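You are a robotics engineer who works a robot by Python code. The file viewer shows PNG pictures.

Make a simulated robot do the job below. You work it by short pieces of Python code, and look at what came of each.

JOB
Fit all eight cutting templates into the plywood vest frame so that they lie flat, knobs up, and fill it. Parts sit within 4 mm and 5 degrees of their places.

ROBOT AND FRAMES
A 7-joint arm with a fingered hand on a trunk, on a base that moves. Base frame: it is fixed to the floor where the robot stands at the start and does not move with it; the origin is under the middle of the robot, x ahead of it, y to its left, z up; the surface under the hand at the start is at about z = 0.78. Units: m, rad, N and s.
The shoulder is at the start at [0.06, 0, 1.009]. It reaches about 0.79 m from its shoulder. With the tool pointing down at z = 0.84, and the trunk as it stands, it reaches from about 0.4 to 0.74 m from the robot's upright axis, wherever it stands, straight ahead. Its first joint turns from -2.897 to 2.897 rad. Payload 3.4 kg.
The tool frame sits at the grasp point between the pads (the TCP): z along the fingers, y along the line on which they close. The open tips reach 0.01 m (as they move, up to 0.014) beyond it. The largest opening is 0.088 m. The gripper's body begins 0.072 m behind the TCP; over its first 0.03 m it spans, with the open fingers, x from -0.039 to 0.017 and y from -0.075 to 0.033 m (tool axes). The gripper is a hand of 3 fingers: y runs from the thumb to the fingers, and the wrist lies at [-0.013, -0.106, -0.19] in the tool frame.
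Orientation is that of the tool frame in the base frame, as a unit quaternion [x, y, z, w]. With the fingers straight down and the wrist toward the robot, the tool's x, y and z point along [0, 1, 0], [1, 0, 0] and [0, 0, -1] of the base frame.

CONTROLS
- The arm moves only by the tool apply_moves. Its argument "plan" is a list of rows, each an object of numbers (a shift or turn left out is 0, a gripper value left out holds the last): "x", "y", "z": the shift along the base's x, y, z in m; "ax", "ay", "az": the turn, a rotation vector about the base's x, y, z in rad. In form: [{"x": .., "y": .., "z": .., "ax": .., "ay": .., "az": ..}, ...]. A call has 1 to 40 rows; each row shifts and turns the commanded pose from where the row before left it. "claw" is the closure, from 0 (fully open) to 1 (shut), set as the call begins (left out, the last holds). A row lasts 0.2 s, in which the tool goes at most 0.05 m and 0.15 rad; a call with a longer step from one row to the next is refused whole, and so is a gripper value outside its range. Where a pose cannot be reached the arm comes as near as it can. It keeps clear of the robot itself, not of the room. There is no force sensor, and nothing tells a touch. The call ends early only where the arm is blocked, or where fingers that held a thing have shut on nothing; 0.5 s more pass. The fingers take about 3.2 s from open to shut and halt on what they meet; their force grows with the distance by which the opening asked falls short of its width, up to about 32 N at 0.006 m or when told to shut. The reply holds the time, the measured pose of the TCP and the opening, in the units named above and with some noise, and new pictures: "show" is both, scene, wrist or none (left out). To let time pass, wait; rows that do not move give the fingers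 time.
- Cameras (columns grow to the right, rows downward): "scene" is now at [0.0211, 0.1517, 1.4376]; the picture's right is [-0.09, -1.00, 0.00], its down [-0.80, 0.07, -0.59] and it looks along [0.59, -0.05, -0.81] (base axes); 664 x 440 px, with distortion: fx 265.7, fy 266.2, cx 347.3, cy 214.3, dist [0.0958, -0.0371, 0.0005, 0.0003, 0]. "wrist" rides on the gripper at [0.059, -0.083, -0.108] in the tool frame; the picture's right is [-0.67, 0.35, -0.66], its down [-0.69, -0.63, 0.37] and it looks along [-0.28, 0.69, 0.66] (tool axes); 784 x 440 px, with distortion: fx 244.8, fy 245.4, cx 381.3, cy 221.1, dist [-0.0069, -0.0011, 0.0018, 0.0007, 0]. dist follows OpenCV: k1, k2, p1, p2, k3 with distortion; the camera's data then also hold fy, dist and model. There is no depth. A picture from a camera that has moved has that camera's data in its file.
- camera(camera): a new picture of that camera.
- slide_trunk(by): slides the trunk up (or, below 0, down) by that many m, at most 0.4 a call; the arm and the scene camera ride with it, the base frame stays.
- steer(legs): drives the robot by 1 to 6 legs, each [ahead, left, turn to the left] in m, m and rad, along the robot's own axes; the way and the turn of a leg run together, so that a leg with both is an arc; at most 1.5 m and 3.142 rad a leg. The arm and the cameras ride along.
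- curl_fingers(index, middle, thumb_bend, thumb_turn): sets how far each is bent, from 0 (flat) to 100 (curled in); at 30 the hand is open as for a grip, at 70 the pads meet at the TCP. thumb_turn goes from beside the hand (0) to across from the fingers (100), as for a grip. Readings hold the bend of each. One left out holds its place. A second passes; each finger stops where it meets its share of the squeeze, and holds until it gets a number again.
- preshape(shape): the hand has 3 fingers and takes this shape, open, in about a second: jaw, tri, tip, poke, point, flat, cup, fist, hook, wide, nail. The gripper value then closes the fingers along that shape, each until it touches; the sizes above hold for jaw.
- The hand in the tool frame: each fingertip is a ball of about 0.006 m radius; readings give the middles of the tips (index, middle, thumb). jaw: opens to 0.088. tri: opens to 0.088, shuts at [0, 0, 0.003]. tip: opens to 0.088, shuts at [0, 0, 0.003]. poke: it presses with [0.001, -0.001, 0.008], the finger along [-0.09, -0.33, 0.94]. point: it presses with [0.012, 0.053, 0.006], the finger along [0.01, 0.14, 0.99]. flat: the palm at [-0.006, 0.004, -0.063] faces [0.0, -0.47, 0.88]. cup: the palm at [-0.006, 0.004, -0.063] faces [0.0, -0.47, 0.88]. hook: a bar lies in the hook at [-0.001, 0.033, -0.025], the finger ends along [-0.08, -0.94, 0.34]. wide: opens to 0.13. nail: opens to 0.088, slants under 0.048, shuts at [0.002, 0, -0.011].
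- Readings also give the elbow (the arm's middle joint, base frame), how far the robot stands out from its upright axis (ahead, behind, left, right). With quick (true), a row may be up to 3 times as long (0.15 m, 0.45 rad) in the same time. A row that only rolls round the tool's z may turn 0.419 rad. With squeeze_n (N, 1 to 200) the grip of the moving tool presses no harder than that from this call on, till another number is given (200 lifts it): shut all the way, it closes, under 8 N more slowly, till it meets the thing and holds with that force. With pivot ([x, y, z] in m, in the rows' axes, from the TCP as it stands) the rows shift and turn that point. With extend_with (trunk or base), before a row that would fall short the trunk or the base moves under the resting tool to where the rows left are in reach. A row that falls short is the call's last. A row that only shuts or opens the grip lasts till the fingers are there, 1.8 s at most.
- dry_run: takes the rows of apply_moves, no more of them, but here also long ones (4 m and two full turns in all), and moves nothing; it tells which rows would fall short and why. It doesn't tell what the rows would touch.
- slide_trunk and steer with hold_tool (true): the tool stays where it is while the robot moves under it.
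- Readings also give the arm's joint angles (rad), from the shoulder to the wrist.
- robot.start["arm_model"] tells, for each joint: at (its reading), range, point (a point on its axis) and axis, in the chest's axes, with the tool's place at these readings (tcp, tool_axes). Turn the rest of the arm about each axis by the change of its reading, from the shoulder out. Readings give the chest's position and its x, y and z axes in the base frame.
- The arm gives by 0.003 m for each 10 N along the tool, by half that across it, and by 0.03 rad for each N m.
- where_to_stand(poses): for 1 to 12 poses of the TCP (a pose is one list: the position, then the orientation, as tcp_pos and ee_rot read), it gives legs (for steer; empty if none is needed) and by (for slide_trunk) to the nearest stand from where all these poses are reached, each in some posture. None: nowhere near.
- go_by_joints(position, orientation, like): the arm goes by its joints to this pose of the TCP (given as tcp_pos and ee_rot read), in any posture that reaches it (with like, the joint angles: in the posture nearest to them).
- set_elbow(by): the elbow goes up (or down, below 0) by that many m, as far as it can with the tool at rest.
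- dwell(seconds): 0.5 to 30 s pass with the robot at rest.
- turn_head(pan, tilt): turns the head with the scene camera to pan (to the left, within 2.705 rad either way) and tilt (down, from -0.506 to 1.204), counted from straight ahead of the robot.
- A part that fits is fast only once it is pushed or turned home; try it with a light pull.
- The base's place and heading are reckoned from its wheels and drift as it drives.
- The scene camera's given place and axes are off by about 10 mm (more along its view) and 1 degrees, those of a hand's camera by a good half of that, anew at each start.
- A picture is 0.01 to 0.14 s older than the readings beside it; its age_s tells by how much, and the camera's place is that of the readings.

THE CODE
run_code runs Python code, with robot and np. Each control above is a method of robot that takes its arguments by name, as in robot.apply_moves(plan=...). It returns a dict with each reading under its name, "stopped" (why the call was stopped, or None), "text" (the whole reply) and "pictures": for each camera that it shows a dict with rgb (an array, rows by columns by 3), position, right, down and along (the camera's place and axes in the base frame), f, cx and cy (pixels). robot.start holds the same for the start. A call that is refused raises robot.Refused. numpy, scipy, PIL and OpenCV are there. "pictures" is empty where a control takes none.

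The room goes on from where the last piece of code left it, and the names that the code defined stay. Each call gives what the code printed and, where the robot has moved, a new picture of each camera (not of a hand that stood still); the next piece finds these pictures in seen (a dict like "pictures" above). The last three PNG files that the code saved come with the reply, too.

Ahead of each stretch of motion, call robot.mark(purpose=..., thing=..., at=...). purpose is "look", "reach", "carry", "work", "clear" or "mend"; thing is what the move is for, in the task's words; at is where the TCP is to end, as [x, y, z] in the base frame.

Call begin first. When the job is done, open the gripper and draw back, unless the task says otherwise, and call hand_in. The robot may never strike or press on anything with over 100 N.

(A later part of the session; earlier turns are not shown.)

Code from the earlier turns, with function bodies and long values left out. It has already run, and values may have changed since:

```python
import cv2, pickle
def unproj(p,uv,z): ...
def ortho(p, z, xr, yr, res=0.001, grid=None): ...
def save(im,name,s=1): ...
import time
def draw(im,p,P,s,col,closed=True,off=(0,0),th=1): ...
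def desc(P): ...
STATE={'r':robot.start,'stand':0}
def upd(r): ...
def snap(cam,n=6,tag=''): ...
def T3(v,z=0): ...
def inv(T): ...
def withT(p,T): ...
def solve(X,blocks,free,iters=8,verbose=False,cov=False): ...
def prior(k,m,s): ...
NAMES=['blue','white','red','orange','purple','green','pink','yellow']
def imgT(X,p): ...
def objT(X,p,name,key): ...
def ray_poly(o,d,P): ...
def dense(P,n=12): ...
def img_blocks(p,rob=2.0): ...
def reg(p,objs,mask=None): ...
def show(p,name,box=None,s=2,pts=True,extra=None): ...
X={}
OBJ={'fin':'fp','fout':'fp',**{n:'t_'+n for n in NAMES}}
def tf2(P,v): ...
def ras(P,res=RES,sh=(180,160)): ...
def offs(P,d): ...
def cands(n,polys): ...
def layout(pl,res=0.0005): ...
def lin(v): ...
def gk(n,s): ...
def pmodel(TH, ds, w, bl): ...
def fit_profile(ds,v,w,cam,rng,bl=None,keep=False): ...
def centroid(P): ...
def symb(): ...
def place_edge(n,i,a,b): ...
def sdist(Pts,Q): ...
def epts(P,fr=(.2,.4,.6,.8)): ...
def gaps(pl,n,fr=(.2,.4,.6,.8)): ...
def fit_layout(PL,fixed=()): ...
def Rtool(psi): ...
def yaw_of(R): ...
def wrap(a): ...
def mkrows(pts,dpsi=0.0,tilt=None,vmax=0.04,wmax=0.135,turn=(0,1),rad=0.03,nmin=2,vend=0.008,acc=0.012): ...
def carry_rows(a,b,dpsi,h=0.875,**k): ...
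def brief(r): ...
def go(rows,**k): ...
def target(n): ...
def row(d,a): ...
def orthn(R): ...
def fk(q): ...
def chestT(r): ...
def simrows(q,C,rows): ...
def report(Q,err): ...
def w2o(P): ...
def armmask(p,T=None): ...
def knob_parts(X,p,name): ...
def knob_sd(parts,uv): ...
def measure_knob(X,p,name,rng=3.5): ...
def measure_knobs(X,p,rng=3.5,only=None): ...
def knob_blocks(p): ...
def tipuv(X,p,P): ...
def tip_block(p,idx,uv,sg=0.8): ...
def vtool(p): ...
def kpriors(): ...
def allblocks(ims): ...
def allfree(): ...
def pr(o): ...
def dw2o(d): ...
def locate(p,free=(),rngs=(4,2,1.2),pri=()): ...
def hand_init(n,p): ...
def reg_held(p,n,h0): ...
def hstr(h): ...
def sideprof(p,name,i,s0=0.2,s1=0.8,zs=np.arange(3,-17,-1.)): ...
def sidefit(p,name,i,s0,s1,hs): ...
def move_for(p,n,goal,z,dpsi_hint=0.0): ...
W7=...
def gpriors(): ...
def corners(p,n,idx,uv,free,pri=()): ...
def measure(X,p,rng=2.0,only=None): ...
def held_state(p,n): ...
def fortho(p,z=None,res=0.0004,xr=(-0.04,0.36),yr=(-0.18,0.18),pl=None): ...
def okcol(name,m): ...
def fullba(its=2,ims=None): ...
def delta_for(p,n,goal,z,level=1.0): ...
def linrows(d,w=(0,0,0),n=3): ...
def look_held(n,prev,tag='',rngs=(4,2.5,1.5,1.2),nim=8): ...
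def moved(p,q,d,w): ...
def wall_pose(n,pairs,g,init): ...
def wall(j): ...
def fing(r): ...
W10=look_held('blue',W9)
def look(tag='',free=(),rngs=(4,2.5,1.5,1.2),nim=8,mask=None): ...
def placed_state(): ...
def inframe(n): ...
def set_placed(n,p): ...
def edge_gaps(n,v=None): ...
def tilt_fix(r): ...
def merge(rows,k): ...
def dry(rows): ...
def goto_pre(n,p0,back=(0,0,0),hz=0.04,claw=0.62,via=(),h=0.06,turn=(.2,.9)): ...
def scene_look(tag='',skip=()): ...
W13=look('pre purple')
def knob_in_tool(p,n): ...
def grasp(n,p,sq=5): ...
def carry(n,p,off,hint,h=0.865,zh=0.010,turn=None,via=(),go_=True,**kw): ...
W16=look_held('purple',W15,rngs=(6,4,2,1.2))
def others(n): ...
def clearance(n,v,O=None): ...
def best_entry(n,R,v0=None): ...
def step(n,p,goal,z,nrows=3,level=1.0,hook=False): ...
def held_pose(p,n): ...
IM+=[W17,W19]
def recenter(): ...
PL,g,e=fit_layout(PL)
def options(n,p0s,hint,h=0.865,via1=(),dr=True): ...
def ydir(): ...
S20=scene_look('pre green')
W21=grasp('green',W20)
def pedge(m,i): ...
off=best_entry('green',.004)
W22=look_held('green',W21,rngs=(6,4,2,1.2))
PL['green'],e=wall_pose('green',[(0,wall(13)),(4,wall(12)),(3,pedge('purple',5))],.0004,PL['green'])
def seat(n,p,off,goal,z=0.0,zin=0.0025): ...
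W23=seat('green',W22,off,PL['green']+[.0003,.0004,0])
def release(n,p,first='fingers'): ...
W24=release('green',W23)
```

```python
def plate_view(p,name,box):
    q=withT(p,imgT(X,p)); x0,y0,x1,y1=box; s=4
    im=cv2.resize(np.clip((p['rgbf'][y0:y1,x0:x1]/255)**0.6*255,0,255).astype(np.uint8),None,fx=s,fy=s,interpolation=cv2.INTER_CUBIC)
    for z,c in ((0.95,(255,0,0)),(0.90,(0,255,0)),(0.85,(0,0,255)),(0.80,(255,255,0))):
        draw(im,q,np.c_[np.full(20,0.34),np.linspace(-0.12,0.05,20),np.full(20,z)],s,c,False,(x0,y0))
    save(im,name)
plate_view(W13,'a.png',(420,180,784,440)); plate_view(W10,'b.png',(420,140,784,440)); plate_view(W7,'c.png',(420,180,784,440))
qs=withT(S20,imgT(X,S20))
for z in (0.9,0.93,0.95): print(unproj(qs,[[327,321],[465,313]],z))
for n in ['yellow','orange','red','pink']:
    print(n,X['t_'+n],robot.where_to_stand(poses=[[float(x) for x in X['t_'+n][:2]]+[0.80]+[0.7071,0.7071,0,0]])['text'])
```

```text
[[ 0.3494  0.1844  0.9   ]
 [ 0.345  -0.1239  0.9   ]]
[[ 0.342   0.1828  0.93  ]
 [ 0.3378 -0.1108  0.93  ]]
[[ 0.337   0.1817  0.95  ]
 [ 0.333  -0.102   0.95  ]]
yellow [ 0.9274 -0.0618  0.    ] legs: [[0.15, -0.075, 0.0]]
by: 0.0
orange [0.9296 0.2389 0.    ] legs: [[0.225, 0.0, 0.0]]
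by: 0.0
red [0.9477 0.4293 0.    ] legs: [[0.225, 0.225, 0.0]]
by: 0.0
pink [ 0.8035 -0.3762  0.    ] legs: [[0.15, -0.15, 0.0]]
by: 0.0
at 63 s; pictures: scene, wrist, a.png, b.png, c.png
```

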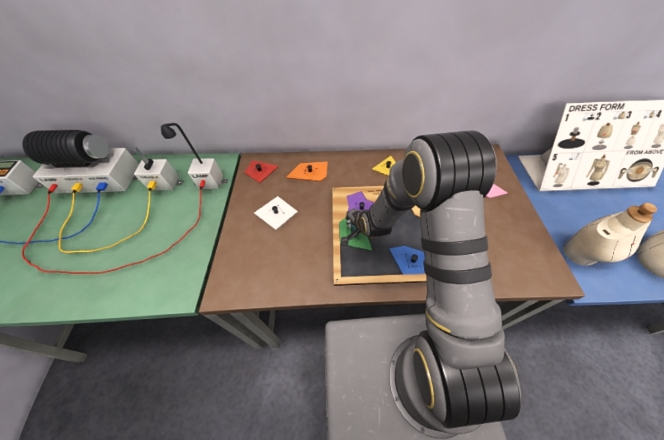

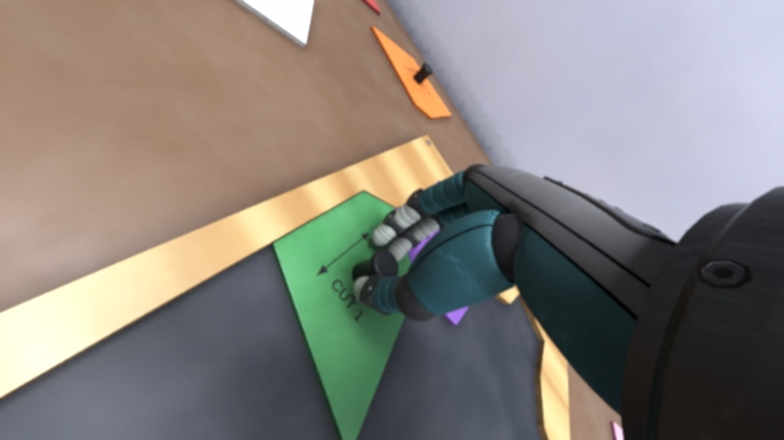

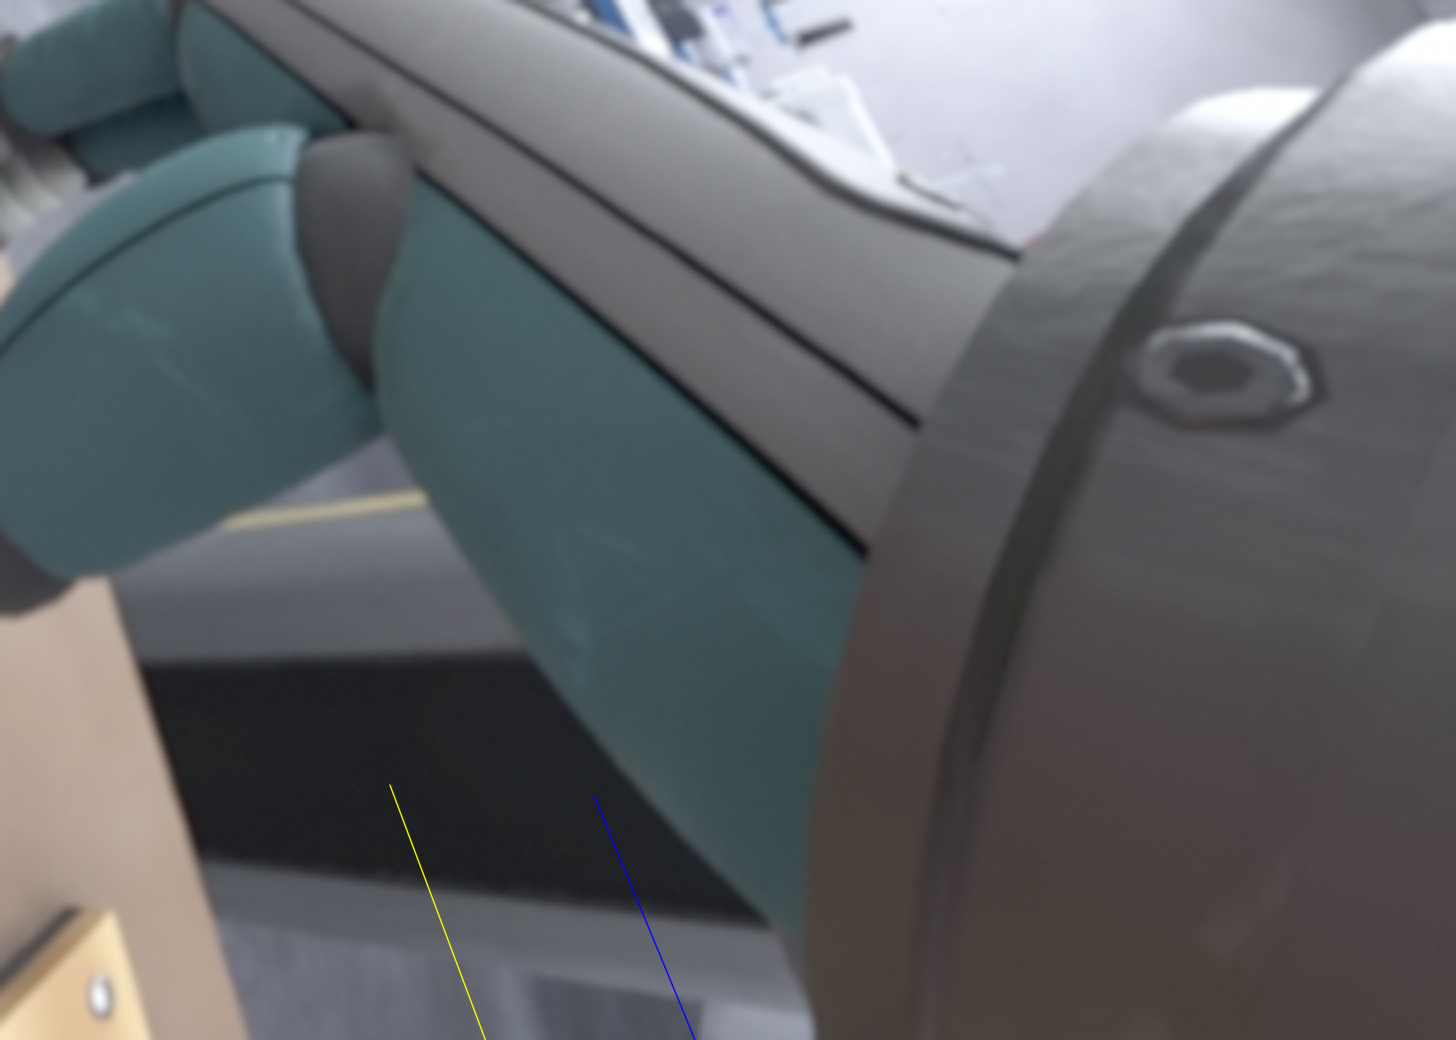

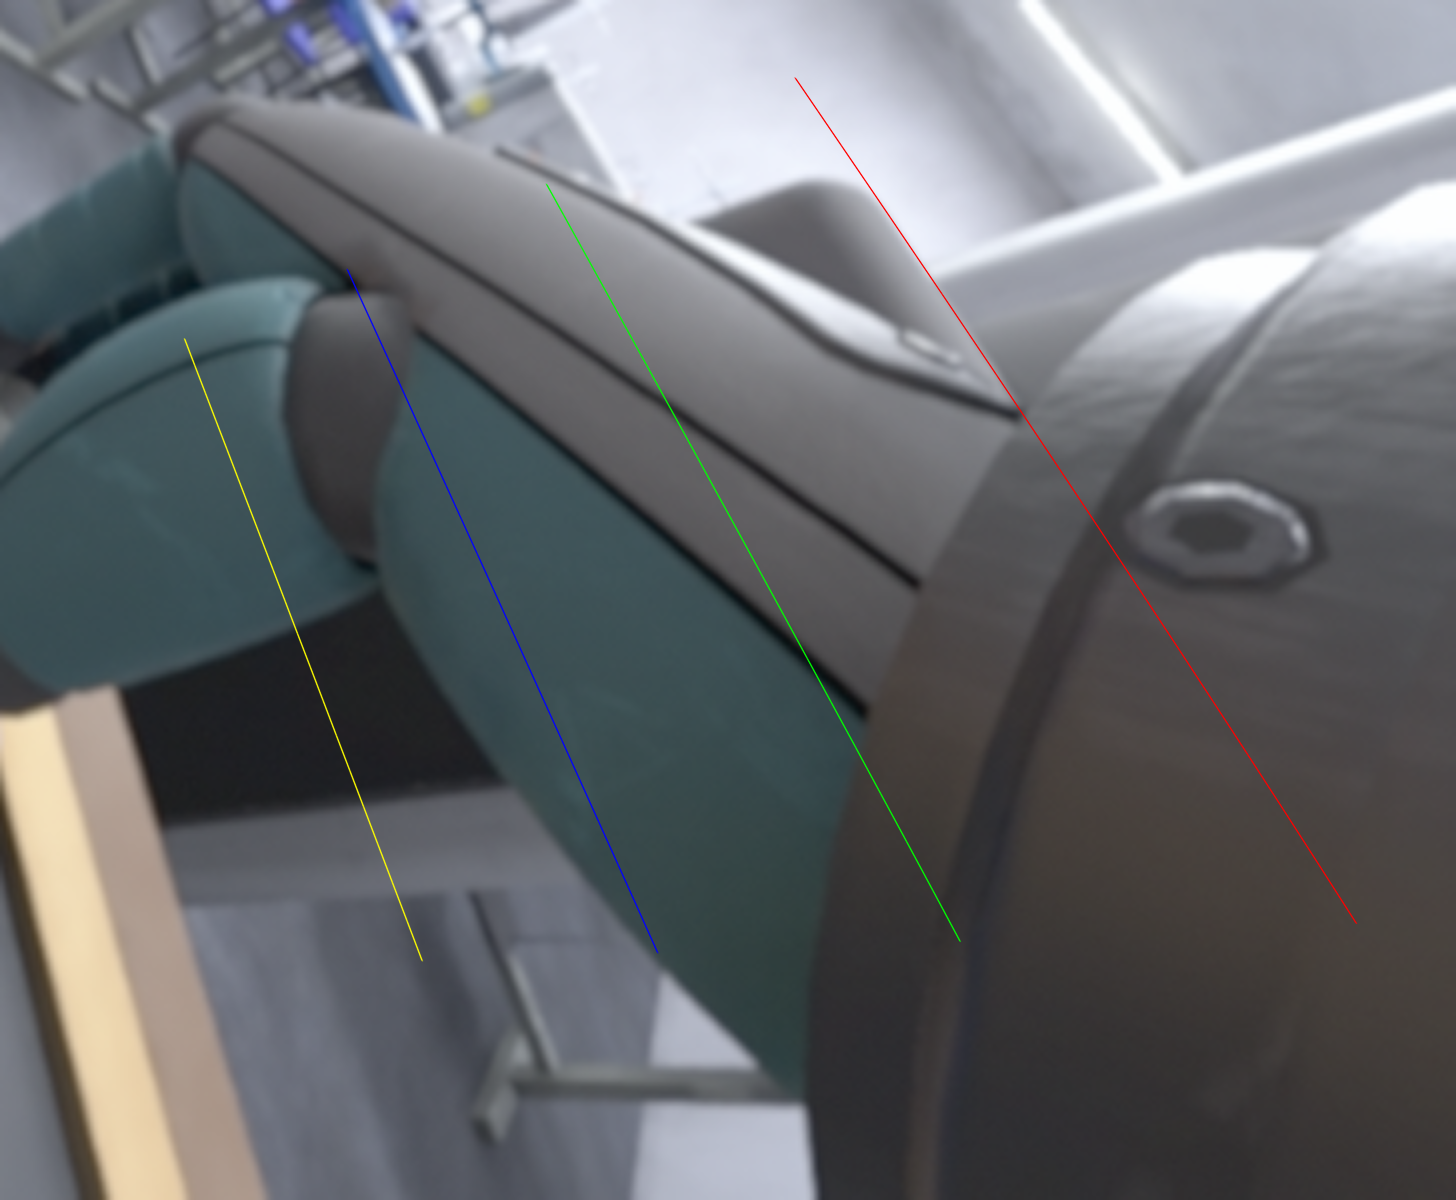

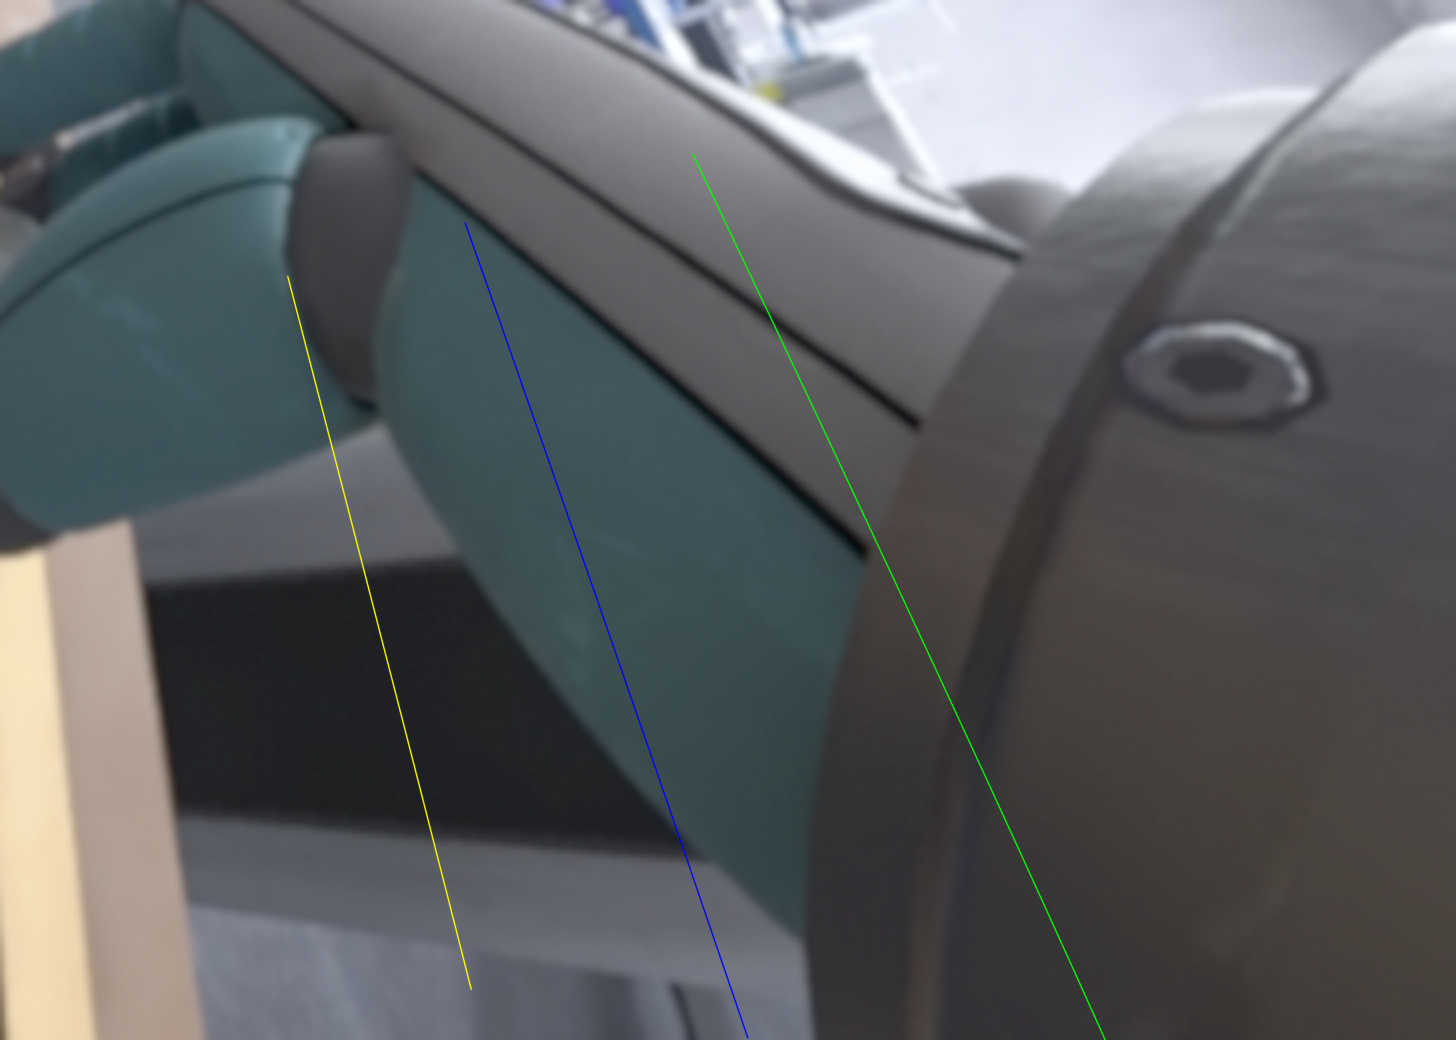

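```python
def lift_off(sign=-1,h=0.06):
    r=upd(robot.apply_moves(plan=linrows(sign*0.0015*ydir(),n=3)+mkrows([[0,0,0],[0,0,h]],0,tilt_fix(STATE['r']),turn=(.4,1)),claw=0.62)); fing(r)
def drive(leg,n,purpose='reach',at=None):
    robot.mark(purpose=purpose,thing=n+' cutting template',at=[float(x) for x in (at if at is not None else np.r_[X['t_'+n][:2],0.80])])
    r=upd(robot.steer(legs=[leg])); STATE['stand']+=1; brief(r)
    X['st%d'%STATE['stand']]=X['st%d'%(STATE['stand']-1)].copy(); return r
def relocate(skip=()):
    k='st%d'%STATE['stand']; p=snap('scene',6,'after drive'); reg(p,{n:v for n,v in OBJ.items() if n not in skip},armmask(p))
    print('scene',locate(p,[k],(3,2,1.2),[prior(k,X[k],[.008,.008,.012])]),X[k],{a:len(b) for a,b in p['M'].items()}); IM.append(p); return p
lift_off()
W25=look('above green'); IM.append(W25)
drive([0.16,-0.12,0],'pink')
S26=relocate(); W26=look('after drive'); IM.append(W26)
show(W25,'a.png',(0,0,640,440),2.2);show(W26,'b.png',(0,0,640,440),2.2)
```

```text
65.9 [55.0, 55.0, 54.0, 100.0] [[0.0048, 0.0227, 0.003], [-0.0087, 0.0234, 0.003], [0.0005, -0.0248, 0.0019]] 0.0344 [0.6353, 0.1017, 0.8658]
fit (np.float64(50.88444153938485), 211) pose noise [-0.0004  0.0006 -0.0002  0.0004 -0.001  -0.0003] {'fin': 50, 'fout': 57, 'white': 24, 'red': 8, 'orange': 20, 'green': 41, 'pink': 5}
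{'clock': 67.6, 'tcp_pos': [0.7974, -0.0185, 0.8664], 'ee_rot': [0.619, 0.786, 0.001, 0.0], 'grip_width': 0.0344, 'bend': [55.0, 55.0, 54.0, 100.0], 'fingertips': [[0.0048, 0.0227, 0.003], [-0.0087, 0.0234, 0.003], [0.0005, -0.0248, 0.0019]], 'joint angles': [-0.112, 0.497, 0.089, 2.204, 0.035, -0.204, -0.096], 'elbow': [0.5363, -0.0981, 1.3221], 'robot x, y, heading': [0.324, -0.1193, -0.004], 'chest position': [0.3248, -0.1192, 1.1087]} yaw 13.56
scene (np.float64(26.20259795548174), 123) [ 0.002  -0.0006 -0.003 ] {'fin': 28, 'fout': 24, 'blue': 4, 'white': 14, 'red': 10, 'orange': 11, 'purple': 11, 'green': 12}
fit (np.float64(149.52596001143166), 183) pose noise [-0.0001  0.0013 -0.0006 -0.0007 -0.001  -0.001 ] {'fin': 59, 'fout': 56, 'orange': 21, 'purple': 41}
at 68 s; pictures: scene, wrist, a.png, b.png
```

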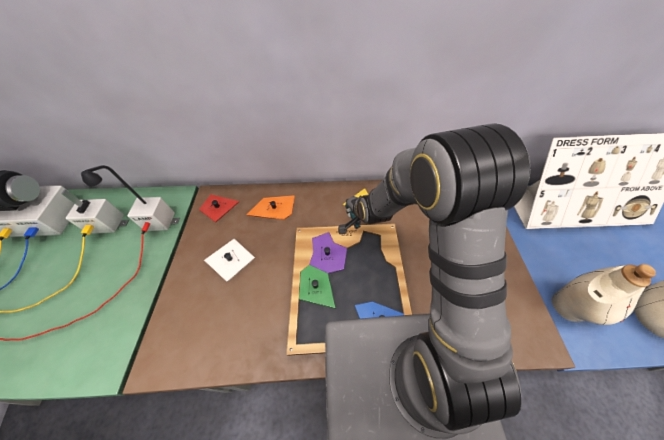

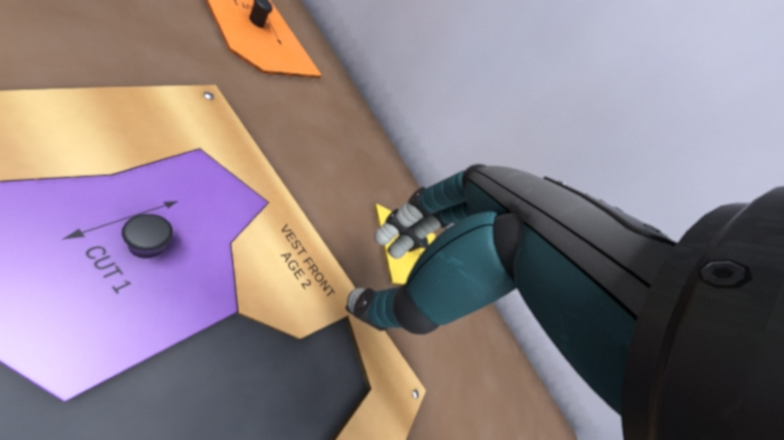

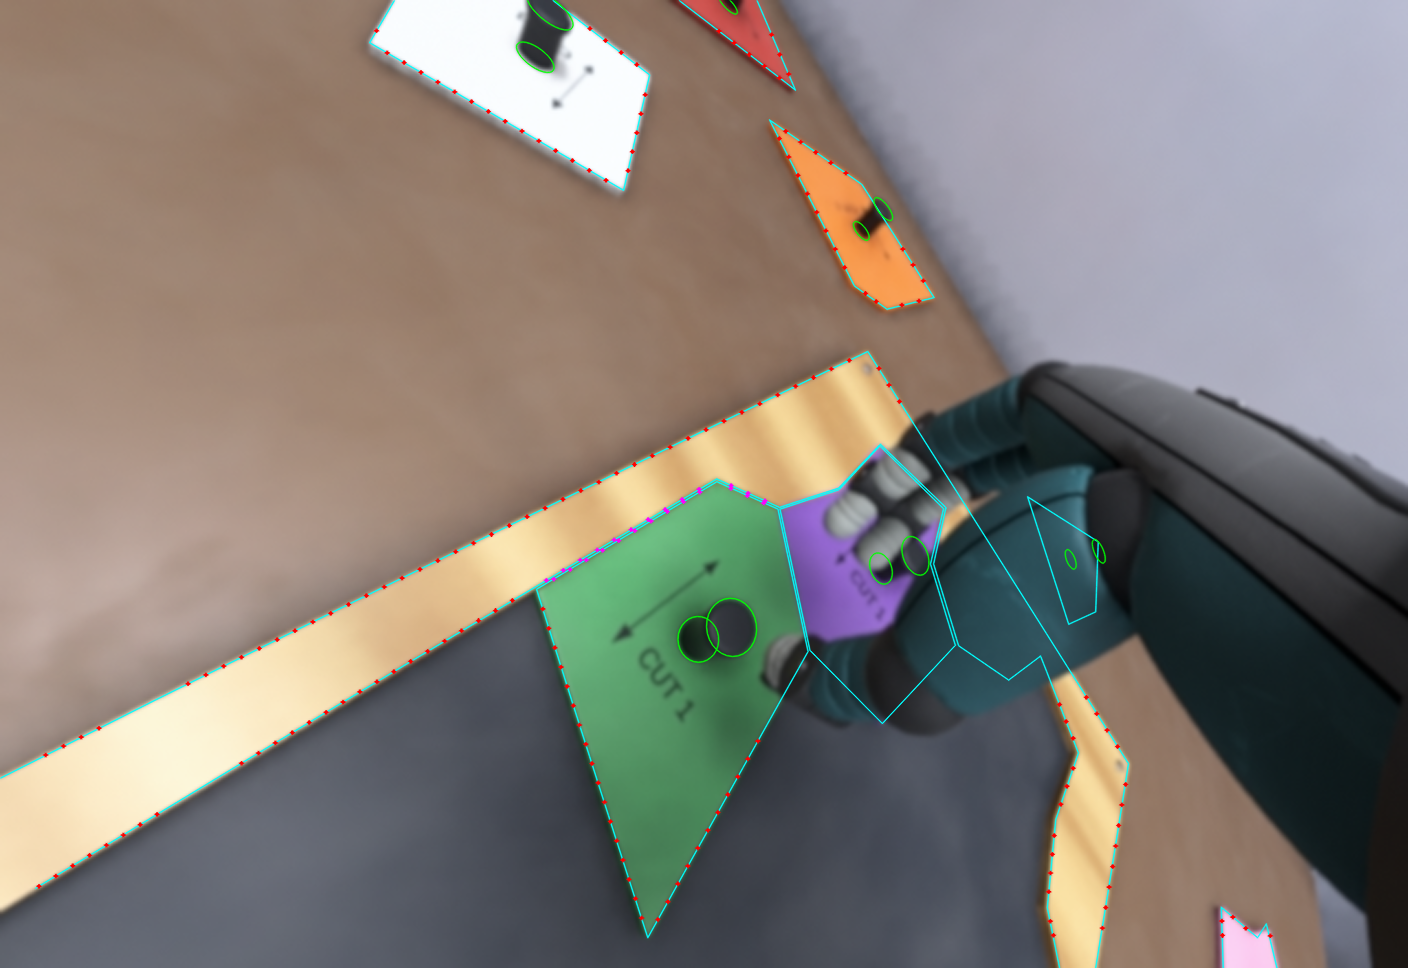

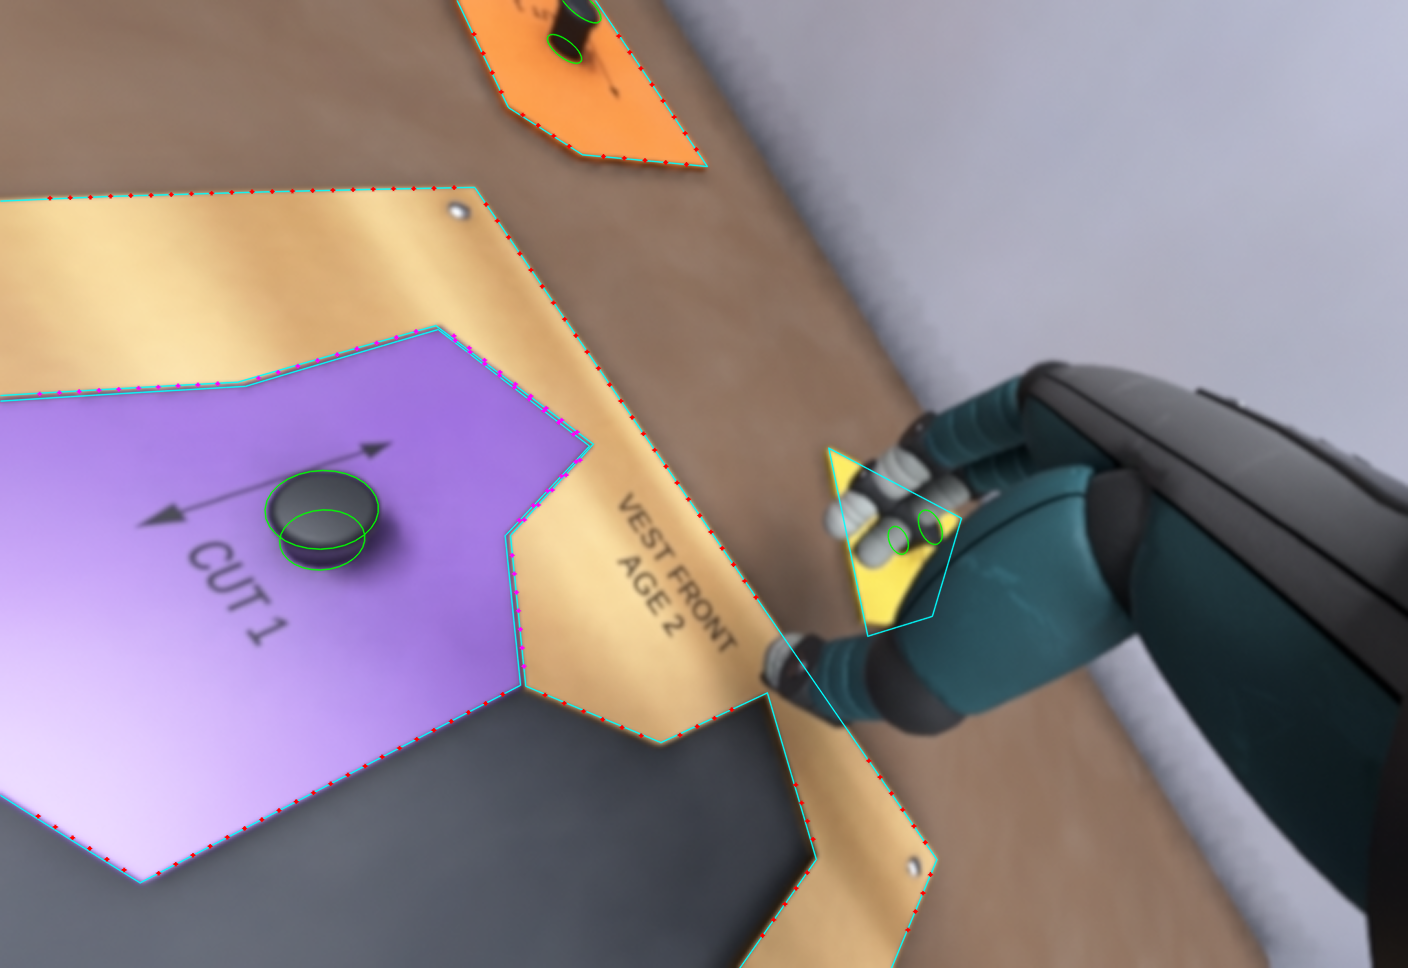

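```python
s2=open('lib2.py').read()
a=s2.index('def measure('); b=s2.index('def img_blocks')
f=s2[a:b].replace("def measure(","def _measure(").replace("return max(gs[1],0.0002)","""mid=Xs[len(Xs)//2]; step=X['hf'][0]-X['h0'][0]-X['th'][0]
                dz=-step if name=='fin' else (step if abs(ray_poly(mid,no,inn['fin'])-gs[1])<1e-9 else 0)
                return max(gs[1],0.0001),dz""").replace("        if ms: p['M'][name]=ms","""        if name in held and ms:
            # edges with another edge close behind them count for less
            E=np.concatenate([proj(q,dense(objP(X,p,m,k),250)) for m,k in p['objs'].items() if m in inn or m=='fout'])
            for m in ms:
                dd=E-m['uv']; s=dd@m['n']; t=np.abs(dd@[m['n'][1],-m['n'][0]])
                if ((t<5)&(s>-0.5)&(s<min(m['w'],9)+6)).any(): m['sg']*=5; m['busy']=True
        if ms: p['M'][name]=ms""")
exec(f)
def itf2(P,v): return tf2(P-v[:2],np.r_[0,0,-v[2]])
Fi=offs(X['fin'],-0.001)
X['pink'][[6,0,1,2,3,4]]=itf2(Fi[[2,3,4,5,6,7]],PL['pink'])
t=time.time(); o=fullba(2); pr(o); print(time.time()-t)
PL,g,e=fit_layout(PL); print(g,e); placed_state(); edge_gaps('blue'); edge_gaps('purple'); edge_gaps('green')
for n in NAMES+['fin']: print(n,desc(X[n]),(gaps(PL,n,(.2,.8))*1000).round(1) if n!='fin' else '')
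options('pink',(50,70),-115)
```

```text
(np.float64(1019.7633680244664), 5551)
ext_wrist [ 0.0022  0.0007  0.0022 -0.0009 -0.0092 -0.0061] [0.0006 0.0004 0.0007 0.0008 0.0006 0.0008]
ext_scene [-0.0017 -0.0003  0.0158 -0.0184 -0.0068 -0.0083] [0.0007 0.0008 0.0011 0.0008 0.0009 0.001 ]
zt [0.7821] [0.0009]
hf [0.0118] [0.0001]
h0 [0.0059] [0.0001]
th [0.0045] [0.0001]
kh [0.0276] [0.0001]
hh [0.0033] [0.0002]
kr [0.008  0.0094] [0. 0.]
fp [ 0.4872  0.0095 -0.0318] [0.0005 0.0005 0.0012]
st2 [ 0.0013 -0.0005 -0.0031] [0.0009 0.0013 0.0016]
b_wrist_white [0.0927] [0.0404]
b_wrist_all [0.0317] [0.0114]
b_scene_white [-0.0572] [0.0262]
b_scene_all [-0.0376] [0.0073]
bk_wrist_white [-0.1931] [0.0415]
bk_wrist_all [0.0064] [0.0357]
bk_scene_white [-0.058] [0.0465]
bk_scene_all [0.0646] [0.0237]
26.964644193649292
0.00109412990580982 0.5758297211358204
   blue err mm [-0.87 -0.79] deg 0.54
   purple err mm [0.66 0.51] deg -0.16
   green err mm [0.48 0.14] deg 0.17
  gaps blue {3: (0.4, 0.5), 4: (0.3, 0.3)}
  gaps purple {0: (0.7, 0.7), 1: (1.1, 0.9), 2: (0.3, 0.4), 3: (0.8, 0.5), 4: (0.5, 0.3), 5: (1.2, 1.2)}
  gaps green {0: (1.1, 0.9), 3: (1.1, 1.2), 4: (0.5, 0.6)}
blue <0:113.6> 86.6 <1:147.6> 49.6 <2:79.7> 90.9 <3:108.9> 98.8 <4:90.1> 58.6 [1.1 1.  1.4 1.1 1.  1.3 1.5 1.  1.4 1. ]
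white <0:85.1> 106.8 <1:91.5> 95.7 <2:90.5> 101.0 <3:92.8> 99.6 [1.  1.2 1.1 1.  0.9 1.2 1.7 1.3]
red <0:110.4> 84.8 <1:85.7> 103.5 <2:72.7> 108.3 <3:91.1> 67.6 [0.9 1.5 1.3 0.9 1.2 1.3 1.4 0.7]
orange <0:65.3> 129.6 <1:129.0> 31.1 <2:134.4> 79.5 <3:83.7> 106.3 <4:127.6> 87.3 [0.6 1.3 1.2 1.3 1.4 0.7 1.1 1.  1.  1.1]
purple <0:106.4> 44.6 <1:223.0> 42.4 <2:90.1> 57.3 <3:104.8> 49.8 <4:199.7> 40.6 <5:104.3> 61.6 <6:139.9> 48.0 <7:111.9> 69.9 [1.  1.1 0.9 0.9 1.1 1.3 1.  0.9 1.1 1.1 1.1 1.2 1.1 0.9 0.9 1.5]
green <0:129.0> 79.1 <1:106.5> 102.9 <2:61.9> 100.6 <3:129.9> 61.8 <4:112.6> 31.0 [1.3 1.  0.9 1.3 1.2 0.9 1.2 1.1 1.  1. ]
pink <0:202.0> 50.8 <1:104.3> 57.5 <2:91.2> 42.1 <3:221.2> 43.9 <4:128.2> 67.6 <5:71.1> 127.7 <6:82.1> 38.9 [0.9 0.7 1.6 1.4 0.9 0.5 0.7 1.  1.6 0.9 1.2 1.3 0.6 1.4]
yellow <0:68.4> 108.7 <1:71.5> 97.9 <2:85.8> 53.0 <3:134.4> 77.8 [ 1.3  0.8  1.3  1.  -2.7  4.7  1.4  0.9]
fin <0:90.0> 190.2 <1:128.9> 32.0 <2:217.3> 41.4 <3:199.6> 50.1 <4:104.4> 58.9 <5:90.3> 42.9 <6:222.9> 44.7 <7:233.1> 44.8 <8:222.8> 42.8 <9:90.4> 58.9 <10:104.3> 50.1 <11:199.8> 41.3 <12:217.3> 32.0 <13:128.7> 190.3 <14:90.1> 280.3 
[ 0.8034 -0.3727  0.8001] [ 0.732  -0.0518  0.8061] -115.10786117113685
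50
 end [ 1.36  1.53  1.12  1.2  -0.65  0.96 -1.44] margin [1.37 0.53 1.33 0.34 1.95 1.   1.56] min|q6| 0.05 maxstep 0.38 err 0.0000 n 15
 end [-0.27  0.75  0.23  2.09  1.87 -0.85 -0.43] margin [1.38 0.53 1.45 0.18 0.93 1.03 1.56] min|q6| 0.01 maxstep 0.33 err 0.0000 n 22
every row is in reach
70
 end [ 1.18  1.58  1.11  0.89 -0.6   1.28 -1.79] margin [1.41 0.48 1.31 0.34 1.95 0.69 1.21] min|q6| 0.09 maxstep 0.43 err 0.0000 n 16
 end [-0.02  0.74  0.44  2.23  1.42 -0.86 -0.42] margin [1.44 0.48 1.46 0.13 1.35 0.73 1.21] min|q6| 0.05 maxstep 0.28 err 0.0000 n 22
every row is in reach
at 68 s; pictures: scene, wrist
```

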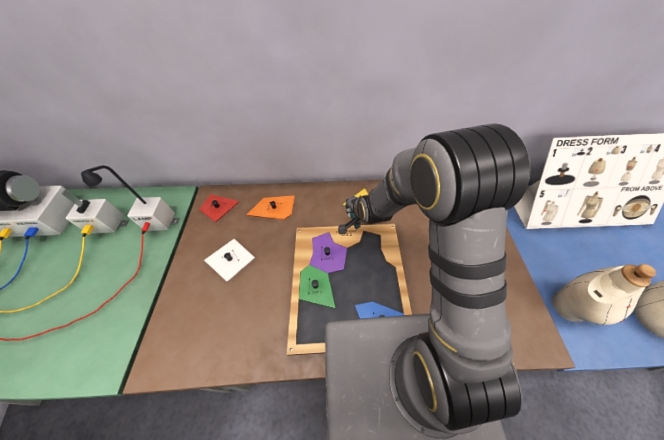

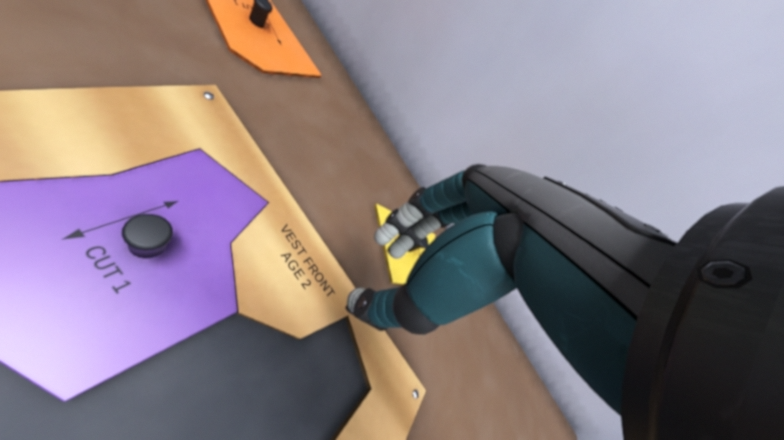

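```python
r=goto_pre('pink',48,h=0,turn=(0.0,.85))
W27=look('pre pink'); IM.append(W27); S27=scene_look('pre pink')
o=fullba(2,[W27,S27]); print(o[:2],X['st2'])
print(desc(X['pink'])); print(knob_in_tool(W27,'pink'))
show(W27,'a.png',(100,0,640,440),2.4)
```

```text
end [ 1.41  1.44  1.16  1.28 -0.65  0.97 -1.35] margin [1.38 0.62 1.34 0.35 1.98 1.01 1.65] min|q6| 0.05 maxstep 0.38 err 0.0000 n 14
every row is in reach
{'clock': 71.0, 'tcp_pos': [0.8023, -0.374, 0.84], 'ee_rot': [0.359, 0.933, 0.0, 0.001], 'grip_width': 0.0344, 'bend': [55.0, 55.0, 54.0, 100.0], 'fingertips': [[0.0048, 0.0227, 0.003], [-0.0087, 0.0234, 0.003], [0.0, -0.0235, 0.0025]], 'joint angles': [1.428, 1.501, 1.232, 1.278, -0.744, 1.004, -1.311], 'elbow': [0.4554, -0.3748, 1.116], 'robot x, y, heading': [0.3238, -0.1192, -0.004], 'chest position': [0.3248, -0.1201, 1.1083]} yaw 47.91
fit (np.float64(80.14112563000488), 68) pose noise [0.0012 0.0003 0.0002 0.0019 0.001  0.0018] {'fin': 3, 'fout': 6, 'pink': 41, 'yellow': 12}
scene (np.float64(41.415977247970936), 154) [ 0.     -0.0007  0.0004 -0.0006 -0.0001  0.0001]
(np.float64(1097.7180010123423), 5882) [ 0.0017 -0.0006 -0.003 ]
<0:202.5> 51.2 <1:103.7> 57.6 <2:90.8> 42.2 <3:222.2> 44.6 <4:127.4> 67.4 <5:71.1> 127.6 <6:82.2> 38.1
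[0.0015 0.0024 0.0571]
at 71 s; pictures: scene, wrist, a.png
```

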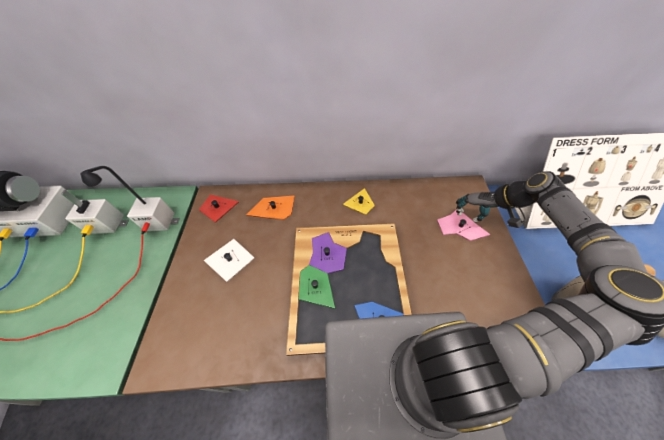

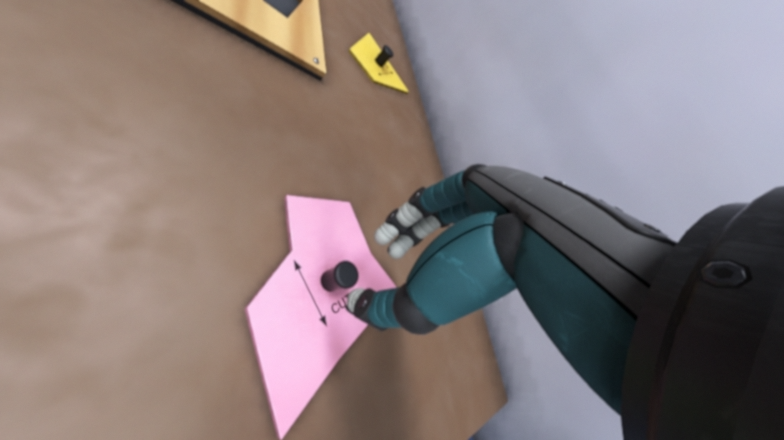

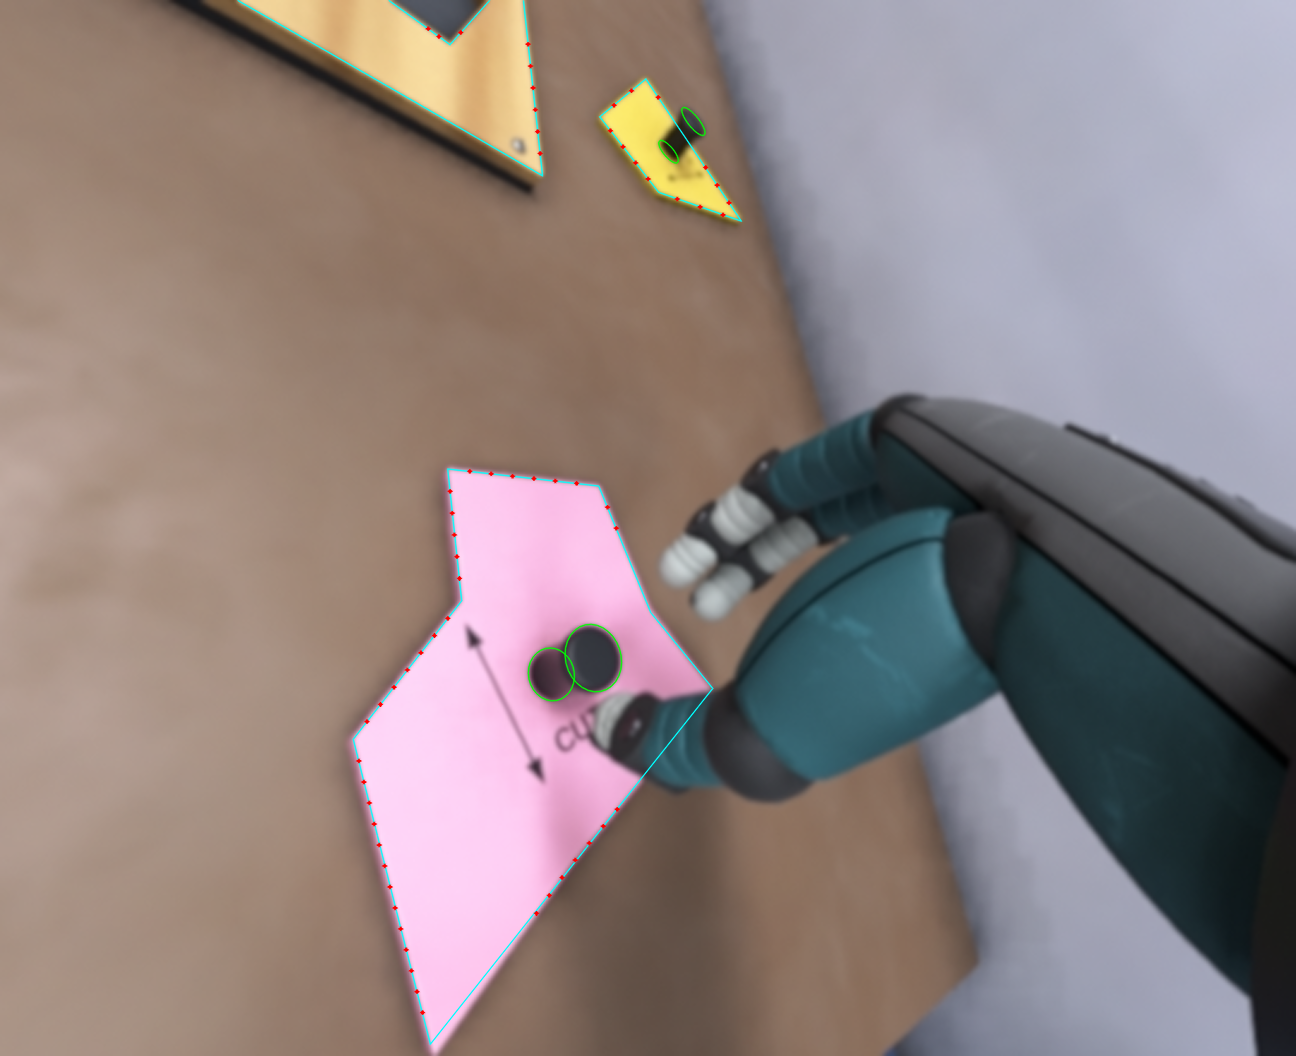

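```python
def portho(p,n,R=0.095,res=0.0003):
    q=withT(p,inv(objT(X,p,n,p['objs'][n])@T3([0,0,-PL[n][2]]))@imgT(X,p)); im=ortho(q,X['th'][0],(-R,R),(-R,R),res).copy()
    P=tf2(X[n],np.r_[0,0,PL[n][2]]); cv2.polylines(im,[np.round(np.c_[(R-P[:,1])/res,(R-P[:,0])/res]*16).astype(np.int32)],True,(0,255,255) if n!='white' else (255,0,0),1,cv2.LINE_AA,4)
    return im
q=withT(W27,inv(objT(X,W27,'pink','t_pink'))@imgT(X,W27))
P=X['pink'].copy(); kink=P[5]+(P[6]-P[5])*0.375
P[5]=P[5]+(P[5]-P[4])/np.linalg.norm(P[5]-P[4])*0.002
X['pink']=np.r_[P[:6],[kink],P[6:]]
for p in IM:
    if 'pink' in p['objs']: measure(X,p,2.0 if p is W27 else 1.2,only=['pink'])
solve(X,allblocks(IM),allfree(),4); recenter()
for p in IM:
    if 'pink' in p['objs']: measure(X,p,1.2,only=['pink','yellow'])
solve(X,allblocks(IM),allfree(),4); recenter()
PL,g,e=fit_layout(PL); print(g,e)
for n in ['pink','yellow']: print(n,desc(X[n]),(gaps(PL,n,(.2,.8))*1000).round(1))
save(np.concatenate([portho(W27,'pink'),portho(W27,'yellow')],1),'a.png')
save(np.concatenate([portho(W16,'yellow'),portho(S27,'yellow')],1),'b.png')
save(layout(PL,0.0004),'c.png'); print(knob_in_tool(W27,'pink'))
```

```text
0.0010889815832330818 0.13321695060422473
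pink <0:201.8> 51.3 <1:104.2> 57.4 <2:90.8> 42.1 <3:222.2> 44.5 <4:127.4> 69.7 <5:67.7> 47.9 <6:184.9> 80.6 <7:81.0> 39.2 [1.  0.8 1.3 1.3 1.  0.7 0.9 1.  1.4 1.  1.1 1.1 1.1 1.1 0.6 1.5]
yellow <0:69.4> 107.9 <1:71.2> 91.3 <2:100.6> 49.2 <3:118.7> 84.9 [1.2 0.9 1.2 1.1 1.1 0.8 1.1 1.3]
[0.0017 0.0021 0.0565]
at 71 s; pictures: a.png, b.png, c.png
```

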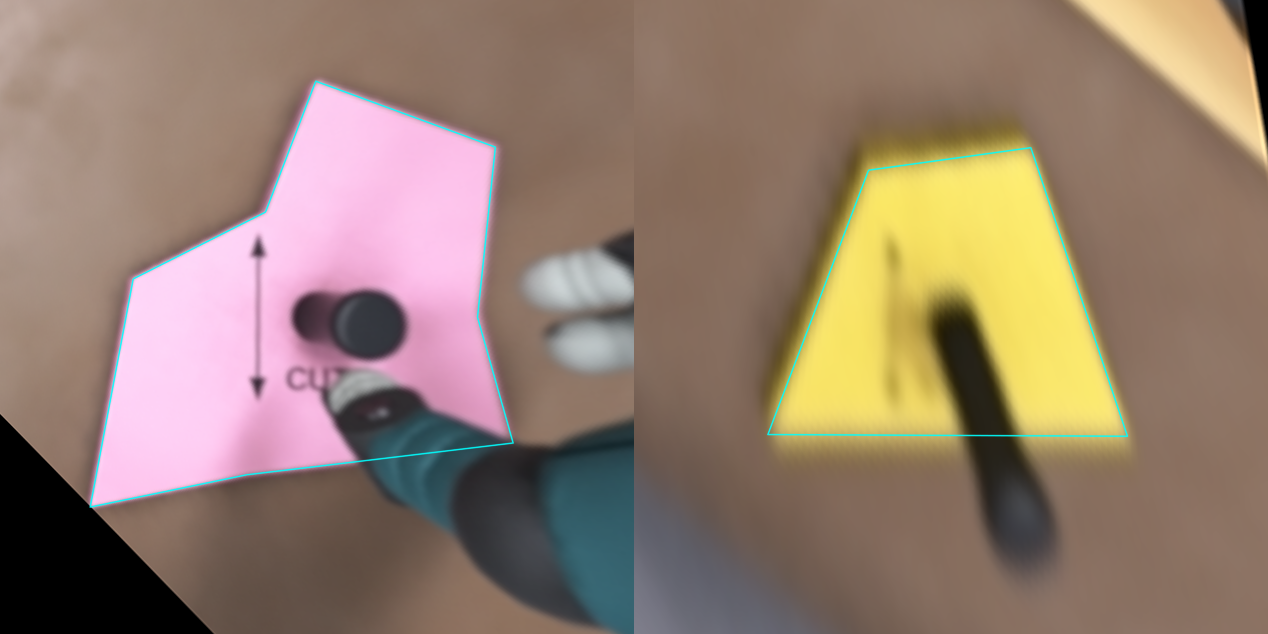

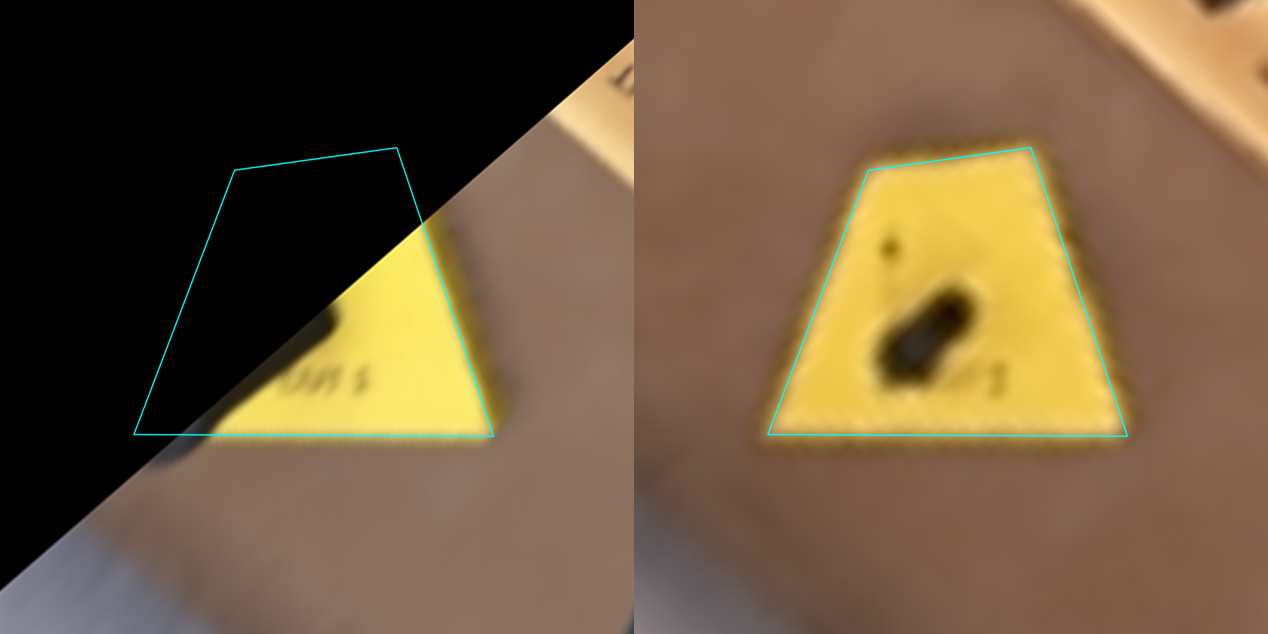

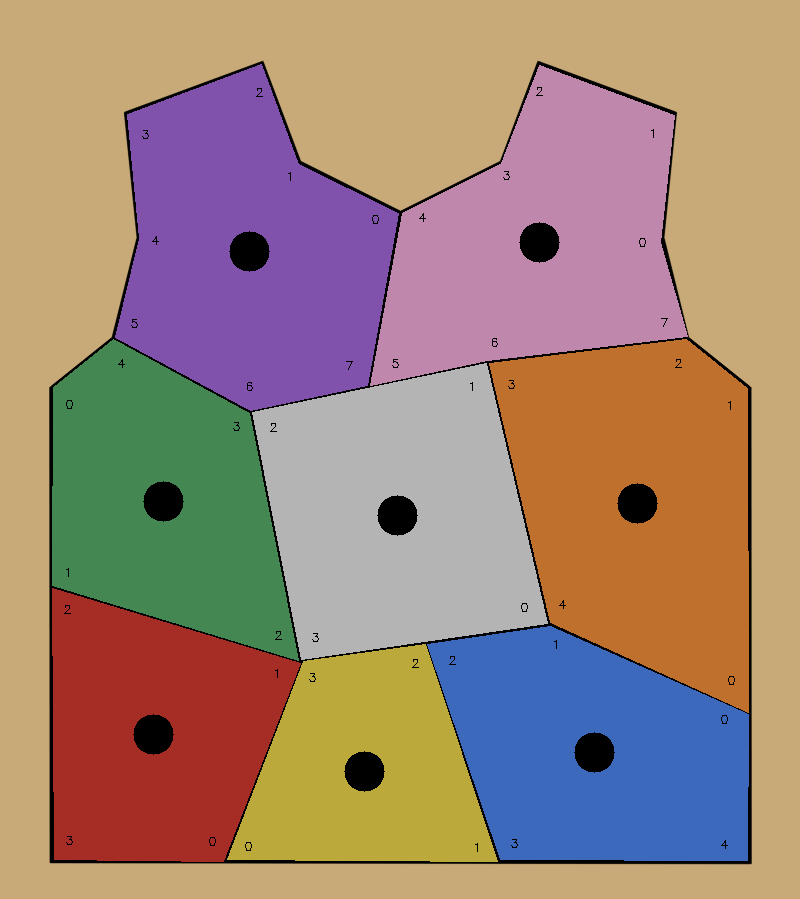

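```python
W28=grasp('pink',W27); IM.append(W28)
print('underside over table',(objT(X,W28,'pink',W28['objs']['pink'])[2,3]-X['zt'][0])*1000)
for R in (.006,.008,.012): off=best_entry('pink',R)
off=best_entry('pink',.008)
rows=carry('pink',W28,off,-115,go_=False,zh=0.007)
```

```text
descend [-0.0001  0.0031 -0.038 ]
73.9 [66.0, 68.0, 64.0, 100.0] [[0.0047, 0.0101, 0.0025], [-0.0104, 0.0079, 0.0042], [0.0001, -0.013, 0.0021]] 0.0093 [0.802, -0.3718, 0.8006]
(np.float64(13.48046287457961), 79) before xyz [  0.   -0.5 -18.5] tilt [0. 0.] yaw -47.74
 hand: xyz [ -0.1   -0.65 -18.65] tilt [0.14 0.1 ] yaw -48.06
underside over table 0.6427583025024886
entry [ 1.35 -5.87  1.25]
entry [ 1.35 -5.87  1.25]
entry [  1.45 -11.85   1.88]
entry [ 1.35 -5.87  1.25]
to [ 0.7276 -0.0498  0.8187] -114.7026836719973
 end [-0.37  0.7   0.15  2.1   1.99 -0.83 -0.47] margin [1.34 0.49 1.38 0.17 0.84 1.04 1.65] min|q6| 0.03 maxstep 0.35 err 0.0000 n 22
every row is in reach
at 74 s; pictures: scene, wrist
```

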